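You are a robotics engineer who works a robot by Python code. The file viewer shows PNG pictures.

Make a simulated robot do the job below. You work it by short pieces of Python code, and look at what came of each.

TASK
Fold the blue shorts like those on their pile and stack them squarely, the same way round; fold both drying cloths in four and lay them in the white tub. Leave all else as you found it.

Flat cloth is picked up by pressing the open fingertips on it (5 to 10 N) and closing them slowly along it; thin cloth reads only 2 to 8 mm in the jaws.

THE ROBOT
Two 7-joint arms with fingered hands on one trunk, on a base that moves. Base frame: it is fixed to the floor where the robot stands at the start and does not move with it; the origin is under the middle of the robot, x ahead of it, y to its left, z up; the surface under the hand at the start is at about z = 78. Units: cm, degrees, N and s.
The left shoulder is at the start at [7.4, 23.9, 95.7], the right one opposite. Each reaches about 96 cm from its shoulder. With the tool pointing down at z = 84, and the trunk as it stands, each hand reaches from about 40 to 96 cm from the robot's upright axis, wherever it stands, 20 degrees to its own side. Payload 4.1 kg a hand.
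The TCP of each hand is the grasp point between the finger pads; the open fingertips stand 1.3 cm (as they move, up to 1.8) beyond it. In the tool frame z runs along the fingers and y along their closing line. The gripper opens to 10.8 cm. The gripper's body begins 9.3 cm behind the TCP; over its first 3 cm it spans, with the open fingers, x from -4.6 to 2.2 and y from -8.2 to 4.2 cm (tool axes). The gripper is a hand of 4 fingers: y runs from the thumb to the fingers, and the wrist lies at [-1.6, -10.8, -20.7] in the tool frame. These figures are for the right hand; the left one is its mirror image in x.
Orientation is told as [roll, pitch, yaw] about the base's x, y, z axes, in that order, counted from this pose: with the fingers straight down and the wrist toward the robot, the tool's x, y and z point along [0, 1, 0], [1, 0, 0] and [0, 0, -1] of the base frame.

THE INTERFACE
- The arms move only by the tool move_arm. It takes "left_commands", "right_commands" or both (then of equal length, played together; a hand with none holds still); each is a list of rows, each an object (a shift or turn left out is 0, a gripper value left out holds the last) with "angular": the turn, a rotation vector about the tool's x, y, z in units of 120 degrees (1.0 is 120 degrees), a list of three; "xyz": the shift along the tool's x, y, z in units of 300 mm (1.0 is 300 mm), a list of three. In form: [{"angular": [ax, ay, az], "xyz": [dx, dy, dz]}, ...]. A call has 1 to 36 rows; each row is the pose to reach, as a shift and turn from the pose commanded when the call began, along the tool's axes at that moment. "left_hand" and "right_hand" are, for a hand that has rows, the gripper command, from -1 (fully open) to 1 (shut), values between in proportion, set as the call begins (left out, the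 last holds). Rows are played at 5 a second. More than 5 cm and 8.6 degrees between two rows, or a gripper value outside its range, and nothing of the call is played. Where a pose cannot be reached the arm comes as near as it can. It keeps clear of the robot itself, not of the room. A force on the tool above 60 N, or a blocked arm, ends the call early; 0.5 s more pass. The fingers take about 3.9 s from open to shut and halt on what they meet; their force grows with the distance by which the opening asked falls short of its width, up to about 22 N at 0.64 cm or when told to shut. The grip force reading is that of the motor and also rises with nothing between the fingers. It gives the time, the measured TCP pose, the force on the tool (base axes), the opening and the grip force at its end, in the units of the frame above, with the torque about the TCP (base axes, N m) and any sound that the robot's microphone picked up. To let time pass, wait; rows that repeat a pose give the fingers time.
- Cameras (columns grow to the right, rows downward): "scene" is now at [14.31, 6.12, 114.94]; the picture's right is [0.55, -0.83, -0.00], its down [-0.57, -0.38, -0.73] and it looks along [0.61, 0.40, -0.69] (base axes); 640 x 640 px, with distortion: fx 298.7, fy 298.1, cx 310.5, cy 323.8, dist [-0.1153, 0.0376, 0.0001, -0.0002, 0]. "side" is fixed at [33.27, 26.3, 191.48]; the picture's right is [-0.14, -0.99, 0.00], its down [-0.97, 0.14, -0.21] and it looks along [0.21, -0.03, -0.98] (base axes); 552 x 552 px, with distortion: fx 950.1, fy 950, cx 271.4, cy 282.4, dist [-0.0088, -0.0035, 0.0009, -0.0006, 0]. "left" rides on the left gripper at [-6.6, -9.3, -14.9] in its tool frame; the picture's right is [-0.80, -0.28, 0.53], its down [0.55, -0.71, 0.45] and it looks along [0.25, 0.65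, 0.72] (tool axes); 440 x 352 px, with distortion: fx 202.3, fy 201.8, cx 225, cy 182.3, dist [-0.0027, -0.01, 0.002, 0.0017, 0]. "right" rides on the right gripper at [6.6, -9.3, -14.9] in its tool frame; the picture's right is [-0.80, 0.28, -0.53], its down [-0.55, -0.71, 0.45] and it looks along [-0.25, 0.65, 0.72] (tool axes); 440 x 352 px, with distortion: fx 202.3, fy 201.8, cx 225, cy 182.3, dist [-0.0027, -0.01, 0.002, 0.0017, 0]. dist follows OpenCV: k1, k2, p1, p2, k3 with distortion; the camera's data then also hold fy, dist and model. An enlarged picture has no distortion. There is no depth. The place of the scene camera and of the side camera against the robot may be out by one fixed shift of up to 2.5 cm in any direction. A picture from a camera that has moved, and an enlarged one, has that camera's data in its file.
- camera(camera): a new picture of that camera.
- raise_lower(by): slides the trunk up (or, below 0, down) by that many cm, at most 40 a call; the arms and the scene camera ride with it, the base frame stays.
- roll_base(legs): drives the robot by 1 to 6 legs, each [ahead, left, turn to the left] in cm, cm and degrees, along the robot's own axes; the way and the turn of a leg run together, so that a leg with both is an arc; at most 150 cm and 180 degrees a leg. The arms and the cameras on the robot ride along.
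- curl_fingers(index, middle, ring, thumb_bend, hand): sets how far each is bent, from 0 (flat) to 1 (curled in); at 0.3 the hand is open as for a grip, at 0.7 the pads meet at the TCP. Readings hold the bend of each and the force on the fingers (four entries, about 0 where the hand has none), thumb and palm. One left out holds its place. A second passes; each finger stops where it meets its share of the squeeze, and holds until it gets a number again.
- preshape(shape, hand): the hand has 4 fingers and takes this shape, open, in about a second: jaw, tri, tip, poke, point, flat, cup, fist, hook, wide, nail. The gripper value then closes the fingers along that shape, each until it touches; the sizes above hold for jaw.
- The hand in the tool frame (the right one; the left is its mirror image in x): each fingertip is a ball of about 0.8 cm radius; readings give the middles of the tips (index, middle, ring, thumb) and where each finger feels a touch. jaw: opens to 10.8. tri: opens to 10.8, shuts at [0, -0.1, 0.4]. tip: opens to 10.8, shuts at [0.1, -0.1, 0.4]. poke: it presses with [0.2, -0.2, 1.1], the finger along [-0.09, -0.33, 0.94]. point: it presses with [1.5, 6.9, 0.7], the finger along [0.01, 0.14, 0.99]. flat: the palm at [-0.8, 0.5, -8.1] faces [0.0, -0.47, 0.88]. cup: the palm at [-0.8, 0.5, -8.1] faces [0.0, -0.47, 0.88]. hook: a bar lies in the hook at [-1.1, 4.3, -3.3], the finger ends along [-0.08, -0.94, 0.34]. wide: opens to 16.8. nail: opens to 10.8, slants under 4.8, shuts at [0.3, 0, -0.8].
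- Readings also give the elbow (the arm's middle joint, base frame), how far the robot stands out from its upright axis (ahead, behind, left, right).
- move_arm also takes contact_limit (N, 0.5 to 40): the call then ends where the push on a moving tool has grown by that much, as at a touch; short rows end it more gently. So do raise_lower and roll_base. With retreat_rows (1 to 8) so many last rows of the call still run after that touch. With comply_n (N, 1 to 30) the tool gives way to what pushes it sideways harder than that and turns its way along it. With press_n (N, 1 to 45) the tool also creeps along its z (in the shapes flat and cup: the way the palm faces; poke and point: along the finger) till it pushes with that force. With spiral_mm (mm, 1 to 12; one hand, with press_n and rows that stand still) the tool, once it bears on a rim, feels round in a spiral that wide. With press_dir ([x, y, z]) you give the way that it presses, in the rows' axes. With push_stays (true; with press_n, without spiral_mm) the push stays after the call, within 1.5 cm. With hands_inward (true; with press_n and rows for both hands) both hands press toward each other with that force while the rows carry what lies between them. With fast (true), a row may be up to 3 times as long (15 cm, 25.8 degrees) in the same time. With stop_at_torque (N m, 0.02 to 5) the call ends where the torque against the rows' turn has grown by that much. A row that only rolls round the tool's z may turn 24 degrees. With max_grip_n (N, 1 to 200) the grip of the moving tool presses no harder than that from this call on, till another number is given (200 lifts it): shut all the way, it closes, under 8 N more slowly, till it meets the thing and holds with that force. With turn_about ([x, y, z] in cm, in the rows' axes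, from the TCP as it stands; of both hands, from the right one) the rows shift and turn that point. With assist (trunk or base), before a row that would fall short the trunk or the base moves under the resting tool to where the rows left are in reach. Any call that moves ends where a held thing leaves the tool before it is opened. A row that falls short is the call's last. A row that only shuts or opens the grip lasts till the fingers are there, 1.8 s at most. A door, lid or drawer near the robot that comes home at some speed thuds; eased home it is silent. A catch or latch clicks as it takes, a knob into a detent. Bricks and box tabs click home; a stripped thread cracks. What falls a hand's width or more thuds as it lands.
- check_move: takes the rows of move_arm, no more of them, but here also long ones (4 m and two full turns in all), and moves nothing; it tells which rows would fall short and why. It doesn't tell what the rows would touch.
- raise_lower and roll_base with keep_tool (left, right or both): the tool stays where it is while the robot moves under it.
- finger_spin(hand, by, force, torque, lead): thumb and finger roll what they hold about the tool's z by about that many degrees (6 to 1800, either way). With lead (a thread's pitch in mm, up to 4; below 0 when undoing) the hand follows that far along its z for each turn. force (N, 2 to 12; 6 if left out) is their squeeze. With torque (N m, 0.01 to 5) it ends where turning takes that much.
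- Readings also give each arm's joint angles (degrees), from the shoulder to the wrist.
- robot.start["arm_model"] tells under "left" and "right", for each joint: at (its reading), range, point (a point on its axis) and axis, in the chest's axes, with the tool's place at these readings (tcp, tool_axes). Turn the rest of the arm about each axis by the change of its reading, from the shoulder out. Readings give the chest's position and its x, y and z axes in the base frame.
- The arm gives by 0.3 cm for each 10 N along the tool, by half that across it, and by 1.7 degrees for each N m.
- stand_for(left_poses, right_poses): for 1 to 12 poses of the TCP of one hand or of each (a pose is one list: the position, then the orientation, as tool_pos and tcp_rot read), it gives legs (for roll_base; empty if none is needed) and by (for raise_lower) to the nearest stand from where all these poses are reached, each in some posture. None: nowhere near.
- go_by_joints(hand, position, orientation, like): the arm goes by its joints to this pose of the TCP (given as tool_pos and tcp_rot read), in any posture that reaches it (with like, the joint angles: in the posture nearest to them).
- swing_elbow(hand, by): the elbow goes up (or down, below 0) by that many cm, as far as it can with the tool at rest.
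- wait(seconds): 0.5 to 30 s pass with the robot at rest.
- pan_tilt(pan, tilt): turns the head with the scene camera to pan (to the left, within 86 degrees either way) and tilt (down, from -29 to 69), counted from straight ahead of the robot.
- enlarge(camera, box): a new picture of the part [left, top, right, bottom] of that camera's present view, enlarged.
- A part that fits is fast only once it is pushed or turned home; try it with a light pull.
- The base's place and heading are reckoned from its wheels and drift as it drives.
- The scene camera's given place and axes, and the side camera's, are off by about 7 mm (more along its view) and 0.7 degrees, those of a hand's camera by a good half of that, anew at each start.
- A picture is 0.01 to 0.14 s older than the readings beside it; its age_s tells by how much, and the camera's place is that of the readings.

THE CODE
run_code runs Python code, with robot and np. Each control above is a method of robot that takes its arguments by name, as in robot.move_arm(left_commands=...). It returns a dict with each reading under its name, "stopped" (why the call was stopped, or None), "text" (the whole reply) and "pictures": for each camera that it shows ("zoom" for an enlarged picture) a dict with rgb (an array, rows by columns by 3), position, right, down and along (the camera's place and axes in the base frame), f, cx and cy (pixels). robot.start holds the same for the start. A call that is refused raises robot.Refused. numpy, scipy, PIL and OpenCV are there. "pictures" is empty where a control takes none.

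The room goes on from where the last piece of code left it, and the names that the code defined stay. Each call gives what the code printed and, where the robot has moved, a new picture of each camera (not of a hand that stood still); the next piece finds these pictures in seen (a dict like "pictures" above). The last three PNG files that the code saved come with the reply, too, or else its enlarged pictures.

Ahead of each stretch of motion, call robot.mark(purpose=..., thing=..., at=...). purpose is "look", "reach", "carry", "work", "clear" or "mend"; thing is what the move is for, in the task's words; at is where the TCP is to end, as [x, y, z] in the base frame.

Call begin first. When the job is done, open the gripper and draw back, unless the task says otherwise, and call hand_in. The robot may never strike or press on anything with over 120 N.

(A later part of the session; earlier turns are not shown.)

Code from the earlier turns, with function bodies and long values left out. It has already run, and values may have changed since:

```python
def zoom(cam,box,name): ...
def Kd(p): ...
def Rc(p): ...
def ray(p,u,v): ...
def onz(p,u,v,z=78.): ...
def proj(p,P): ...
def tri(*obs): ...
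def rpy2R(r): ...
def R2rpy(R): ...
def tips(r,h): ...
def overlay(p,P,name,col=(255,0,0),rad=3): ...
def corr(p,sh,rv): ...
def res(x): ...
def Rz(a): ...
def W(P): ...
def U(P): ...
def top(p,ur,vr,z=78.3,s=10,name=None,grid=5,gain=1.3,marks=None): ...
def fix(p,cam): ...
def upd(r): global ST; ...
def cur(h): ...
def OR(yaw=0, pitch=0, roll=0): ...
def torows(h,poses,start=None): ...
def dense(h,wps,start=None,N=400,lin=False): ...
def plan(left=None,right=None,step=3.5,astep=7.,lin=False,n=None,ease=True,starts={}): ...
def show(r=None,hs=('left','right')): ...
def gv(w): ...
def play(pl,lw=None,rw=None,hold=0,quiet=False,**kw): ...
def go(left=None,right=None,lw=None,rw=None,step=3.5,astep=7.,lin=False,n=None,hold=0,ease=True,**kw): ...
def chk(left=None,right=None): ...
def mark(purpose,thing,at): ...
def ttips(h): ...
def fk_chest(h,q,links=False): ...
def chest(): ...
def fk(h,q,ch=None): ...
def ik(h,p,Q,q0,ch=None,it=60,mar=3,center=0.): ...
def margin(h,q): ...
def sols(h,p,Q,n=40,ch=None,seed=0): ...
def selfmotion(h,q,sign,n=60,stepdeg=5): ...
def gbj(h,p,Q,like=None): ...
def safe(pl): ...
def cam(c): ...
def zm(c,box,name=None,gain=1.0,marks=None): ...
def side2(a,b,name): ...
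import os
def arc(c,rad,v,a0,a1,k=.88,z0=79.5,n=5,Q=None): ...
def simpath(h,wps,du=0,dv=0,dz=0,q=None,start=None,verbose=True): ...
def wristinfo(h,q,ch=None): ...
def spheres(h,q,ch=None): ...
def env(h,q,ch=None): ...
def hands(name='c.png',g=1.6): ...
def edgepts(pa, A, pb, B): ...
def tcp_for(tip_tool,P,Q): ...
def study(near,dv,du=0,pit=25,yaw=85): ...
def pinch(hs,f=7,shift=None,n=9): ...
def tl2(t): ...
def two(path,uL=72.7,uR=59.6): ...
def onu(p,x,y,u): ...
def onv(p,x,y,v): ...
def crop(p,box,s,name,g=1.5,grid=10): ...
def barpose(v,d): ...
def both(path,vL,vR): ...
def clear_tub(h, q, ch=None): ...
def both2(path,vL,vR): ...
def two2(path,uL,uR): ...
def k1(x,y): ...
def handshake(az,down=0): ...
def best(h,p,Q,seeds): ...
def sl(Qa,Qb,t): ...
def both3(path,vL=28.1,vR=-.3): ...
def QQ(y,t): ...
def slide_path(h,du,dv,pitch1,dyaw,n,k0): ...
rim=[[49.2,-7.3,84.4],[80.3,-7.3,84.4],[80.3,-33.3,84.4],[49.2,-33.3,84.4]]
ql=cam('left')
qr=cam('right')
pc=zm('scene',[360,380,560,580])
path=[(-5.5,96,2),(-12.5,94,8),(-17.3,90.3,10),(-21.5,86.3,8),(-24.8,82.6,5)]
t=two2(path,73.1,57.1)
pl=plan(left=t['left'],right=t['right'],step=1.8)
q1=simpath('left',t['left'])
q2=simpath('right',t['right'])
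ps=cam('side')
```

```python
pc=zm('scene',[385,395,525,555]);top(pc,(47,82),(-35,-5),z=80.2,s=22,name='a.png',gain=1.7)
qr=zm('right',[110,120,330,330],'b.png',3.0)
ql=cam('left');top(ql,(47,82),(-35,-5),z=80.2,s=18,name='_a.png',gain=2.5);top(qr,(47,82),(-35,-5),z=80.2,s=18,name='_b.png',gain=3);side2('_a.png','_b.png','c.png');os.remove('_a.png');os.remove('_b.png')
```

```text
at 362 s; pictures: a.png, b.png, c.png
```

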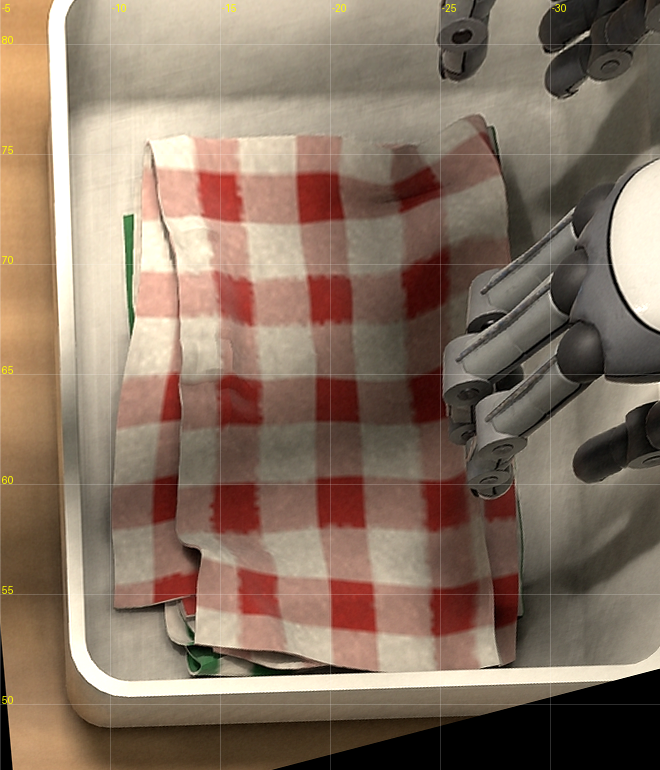

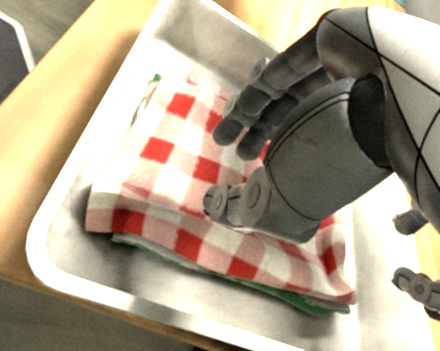

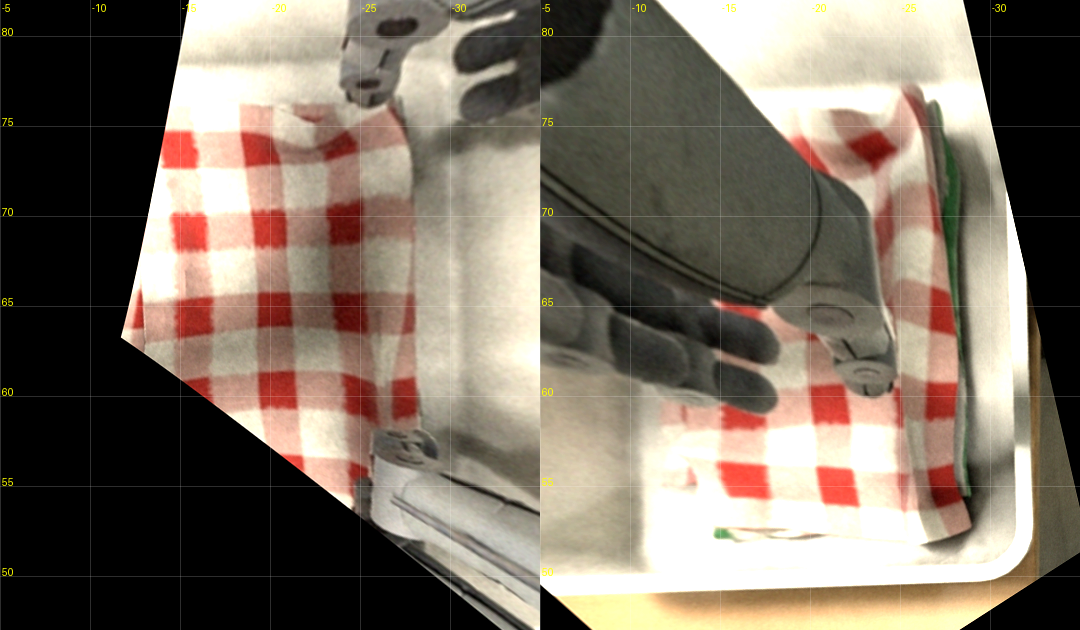

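```python
wl=[([71,-19,96],OR(-80,0)),([60,0,101],OR(-55,0)),([50,14,101],OR(-30,0))]
wr=[([56,-25.7,95],OR(84,0)),([50,-26,100],OR(68,0)),([43,-26,101],OR(50,0))]
q1=simpath('left',wl);q2=simpath('right',wr);print(env('left',q1),env('right',q2))
pl=plan(left=wl,right=wr,step=3.5);print(len(pl['left']))
if safe(pl):
    mark('clear','checked drying cloth',[50,14,101])
    r=play(pl,lw=10.8,rw=10.8)
    q=zm('side',[330,0,552,330]);top(q,(45,85),(-37,-3),z=80.2,s=18,name='a.png',gain=1.5)
    pc=zm('scene',[120,350,270,480],'b.png',1.6)
    zm('scene',[375,390,545,570],'c.png',1.5)
```

```text
[ 71. -19.  96.] [ 69.  18. -69.  89.  69. -55.   1.] e 0.00 elbow [ 57.  23. 116.]
    [ 60.  -0. 101.] [ 59.  48. -69. 135.  46. -66.  46.] e 0.00 elbow [ 51.  43. 118.]
    [ 50.  14. 101.] [ 25.  65. -51. 143.  28. -85.  60.] e 16.65 elbow [ 33.  55. 113.]
left du 0 dv 0 dz 0 worst 16.65 margin 1
    [ 56. -26.  95.] [ 30.  74. -42. 133.  89. -55. -30.] e 0.00 elbow [ 32. -61. 119.]
    [ 50. -26. 100.] [ 14.  83. -27. 143.  77. -52.  -3.] e 5.68 elbow [ 25. -63. 122.]
    [ 43. -26. 101.] [-45. 130.  -2. 143. -29. -16. 108.] e 5.20 elbow [ 29. -57. 146.]
right du 0 dv 0 dz 0 worst 17.96 margin 1
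umax 62 zmin 100 umax 50 zmin 106
16
CHECK: left hand would fall short: row 14, 15, 16 (row 14: joint 3, 4 at its end (1 is at the shoulder); short by 2.1 cm and 3.0 degrees; the last pose is in reach with the trunk moved by 5.0 cm; with assist the robot looks for a place from which the rows are in reach)
right hand would fall short: row 9, 10, 11, 12, 13, 14, 15, 16 (row 9: joint 4 at its end (1 is at the shoulder); short by 1.1 cm and 2.0 degrees; another posture of the arm reaches the last pose; with assist the robot looks for a place from which the rows are in reach)
left fingertips at the last pose, as now bent (base frame): [[47.0, 23.8, 100.4], [47.5, 25.7, 100.4], [48.1, 27.4, 100.8], [43.5, 25.9, 100.5]]
right fingertips at the last pose, as now bent (base frame): [[47.9, -13.0, 100.5], [49.6, -13.9, 100.6], [51.2, -14.7, 100.9], [47.0, -17.1, 100.7]]
at 362 s; pictures: scene, side
```

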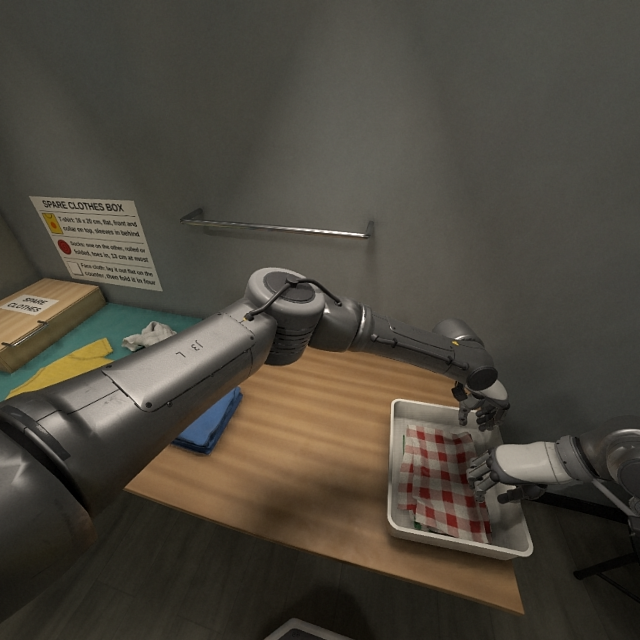

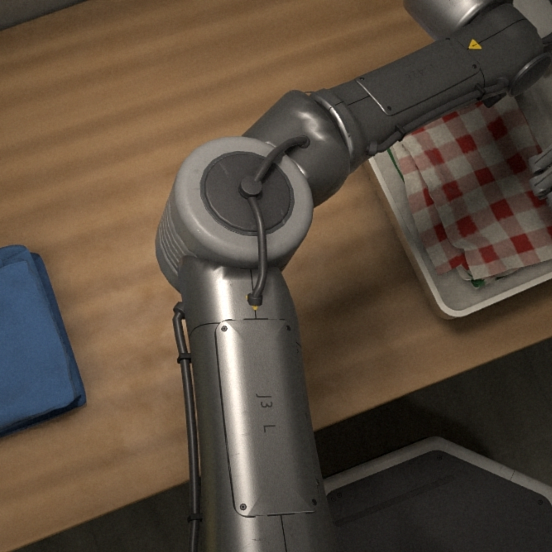

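```python
wl=[([72,-20,94],OR(-82,0)),([67,-6,96],OR(-65,0)),([64,6,96],OR(-50,0))]
wr=[([56.6,-26,92.5],OR(85,1)),([56,-28,95],OR(82,0)),([55,-31,96],OR(78,0))]
q1=simpath('left',wl);q2=simpath('right',wr);print(env('left',q1),env('right',q2))
pl=plan(left=wl,right=wr,step=3.5);print(len(pl['left']))
if safe(pl):
    mark('clear','checked drying cloth',[53,6,96])
    r=play(pl,lw=10.8,rw=10.8)
    r=upd(robot.roll_base(legs=[[-11,0,0]]));show(r);print(r['stopped'])
    q=zm('side',[330,0,552,330]);top(q,(45,85),(-37,-3),z=80.2,s=18,name='a.png',gain=1.5)
    pc=cam('scene');xy=proj(pc,W(np.array([[67,44,82],[65,-20,81]])));print(xy)
    zm('scene',[xy[0,0]-70,xy[0,1]-70,xy[0,0]+70,xy[0,1]+70],'b.png',1.6)
    zm('scene',[xy[1,0]-85,xy[1,1]-85,xy[1,0]+85,xy[1,1]+85],'c.png',1.5)
```

```text
[ 72. -20.  94.] [ 69.  15. -68.  83.  71. -54.  -5.] e 0.00 elbow [ 56.  21. 115.]
    [67. -6. 96.] [ 59.  37. -68. 115.  53. -59.  25.] e 0.00 elbow [ 53.  36. 115.]
    [64.  6. 96.] [ 49.  53. -66. 130.  43. -61.  39.] e 0.00 elbow [ 46.  47. 115.]
left du 0 dv 0 dz 0 worst 0.00 margin 14
    [ 57. -26.  92.] [ 28.  72. -43. 130.  90. -55. -34.] e 0.00 elbow [ 32. -60. 117.]
    [ 56. -28.  95.] [ 28.  78. -41. 133.  92. -53. -31.] e 0.00 elbow [ 31. -62. 121.]
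    [ 55. -31.  96.] [ 23.  83. -36. 134.  95. -51. -32.] e 0.00 elbow [ 28. -63. 123.]
right du 0 dv 0 dz 0 worst 0.00 margin 10
umax 68 zmin 102 umax 60 zmin 102
11
left pos [64.    6.1  95.96] rpy [  0.2  -0.2 -50.2] F [ 0.33  0.95 -0.4 ] w 10.58 gf 0.0 [0.1, 0.0, 0.0, 0.0, 0.1, 0.0] elbow [ 49.01  47.37 125.4 ]
right pos [ 55.   -30.98  95.98] rpy [-0.2 -0.3 78.3] F [0.47 4.1  0.3 ] w 10.54 gf 0.0 [0.0, 0.0, 0.1, 0.0, 0.1, 0.1] elbow [ 26.24 -62.04 119.91]
NOTE ["left joints allow a turn about the tool's z of: [30.0, -110.0]", "right joints allow a turn about the tool's z of: [40.0, -190.0]"]
left pos [53.11  6.03 95.99] rpy [  0.2  -0.2 -50.2] F [ 1.24 -0.81 -0.4 ] w 10.58 gf 0.1 [0.0, 0.1, 0.0, 0.0, 0.1, 0.1] elbow [ 38.22  47.39 125.4 ]
right pos [ 44.07 -30.94  95.93] rpy [ 0.1 -0.3 77.7] F [-1.    0.96 -1.1 ] w 10.54 gf 0.1 [0.0, 0.1, 0.1, 0.0, 0.1, 0.0] elbow [ 15.35 -62.   119.9 ]
None
[[212.83 372.14]
 [441.79 427.69]]
at 367 s; pictures: scene, right, left, side, a.png, b.png, c.png
```

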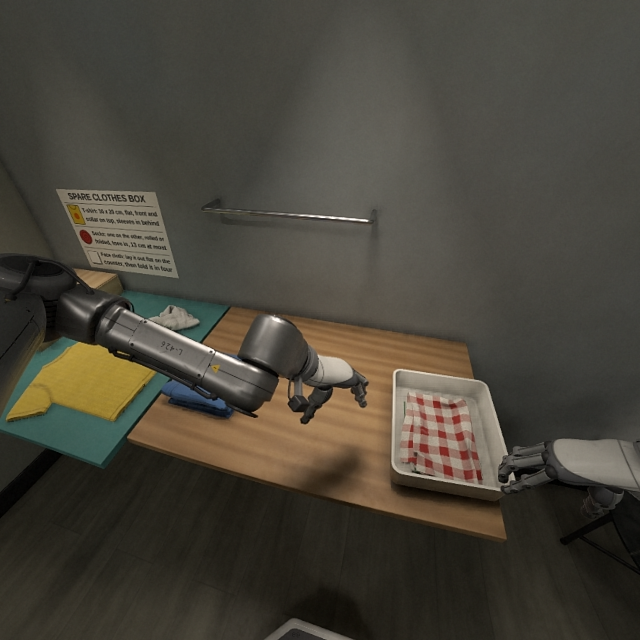

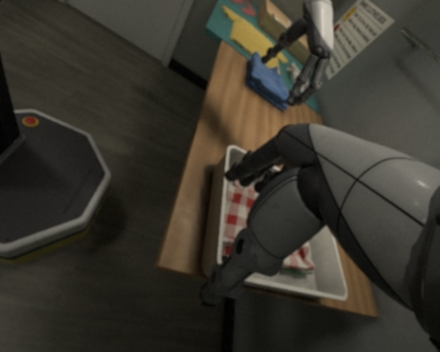

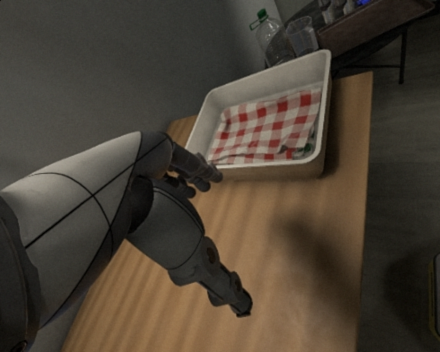

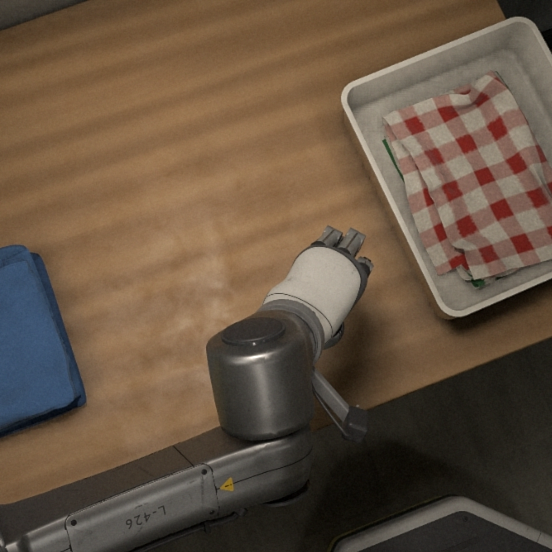

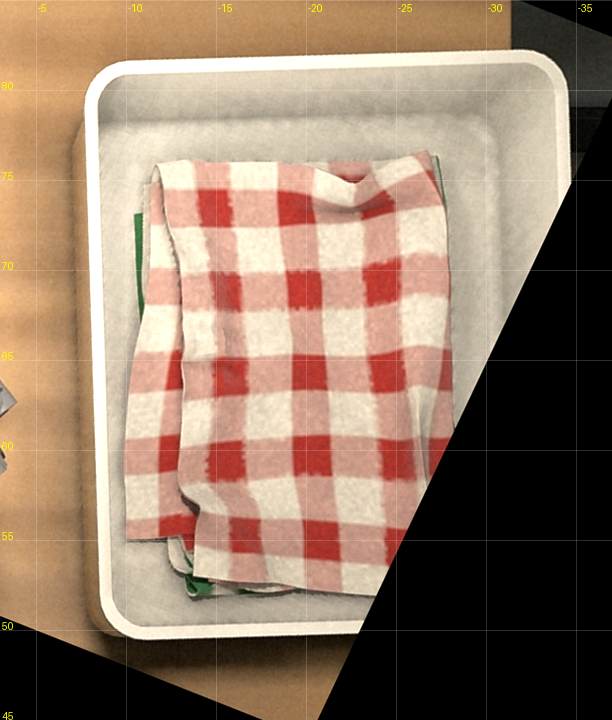

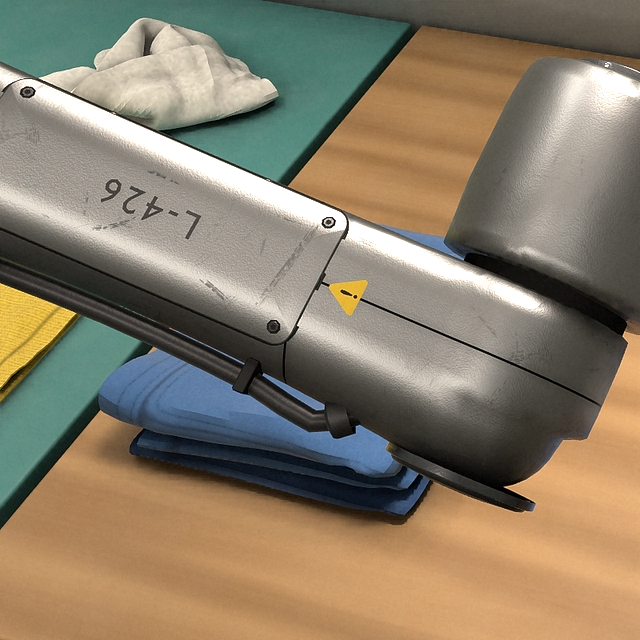

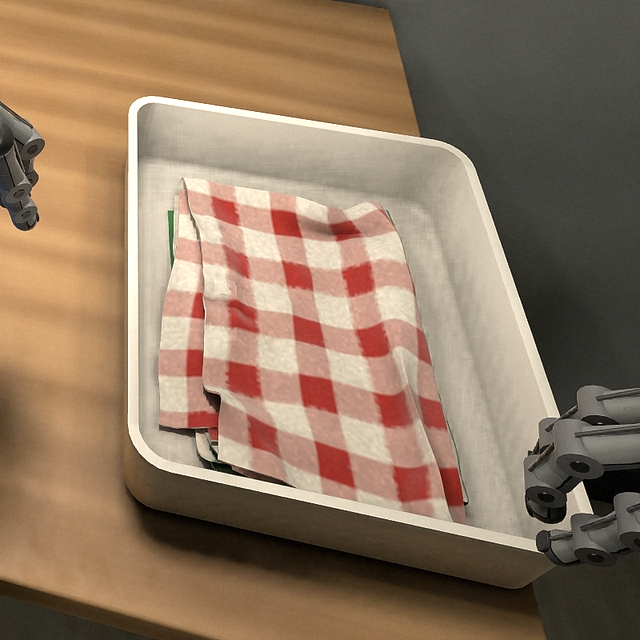

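```python
zm('side',[0,225,230,455],'a.png',1.6)
zm('right',[200,0,340,140],'b.png',1.8)
zm('scene',[0,260,240,500],'c.png',1.5)
```

```text
at 367 s; pictures: a.png, b.png, c.png
```

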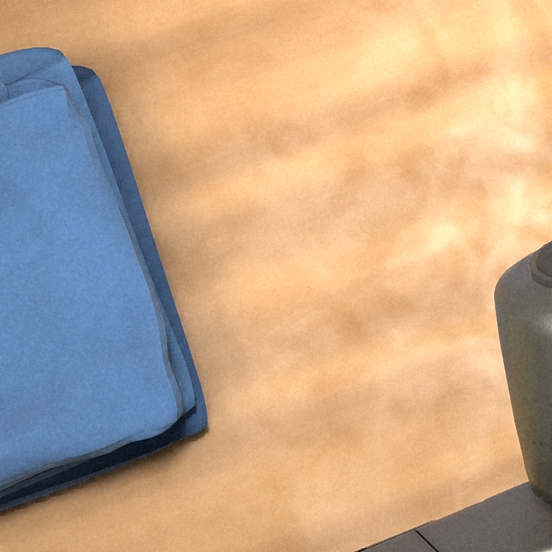

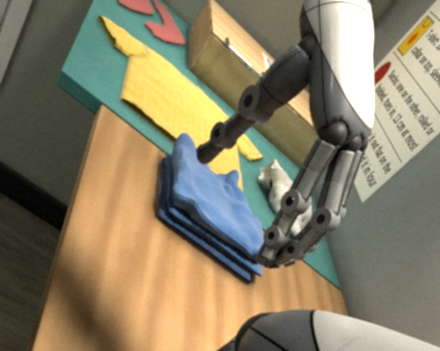

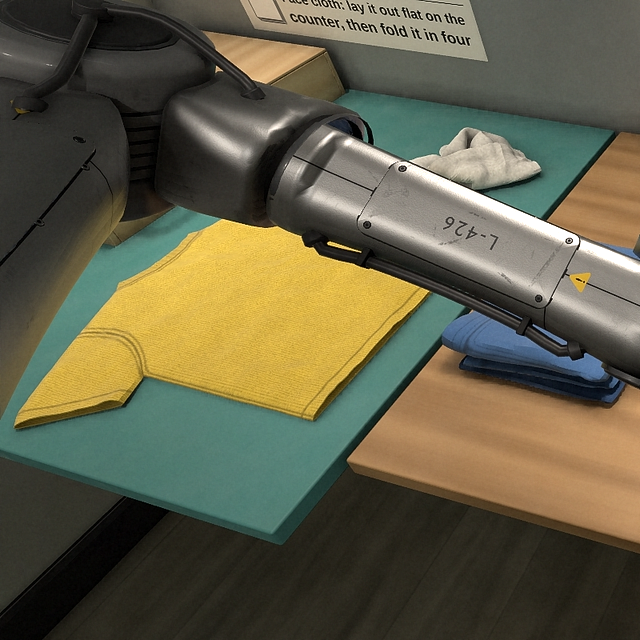

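Request:
hand_in()

```text
Handed in.
```

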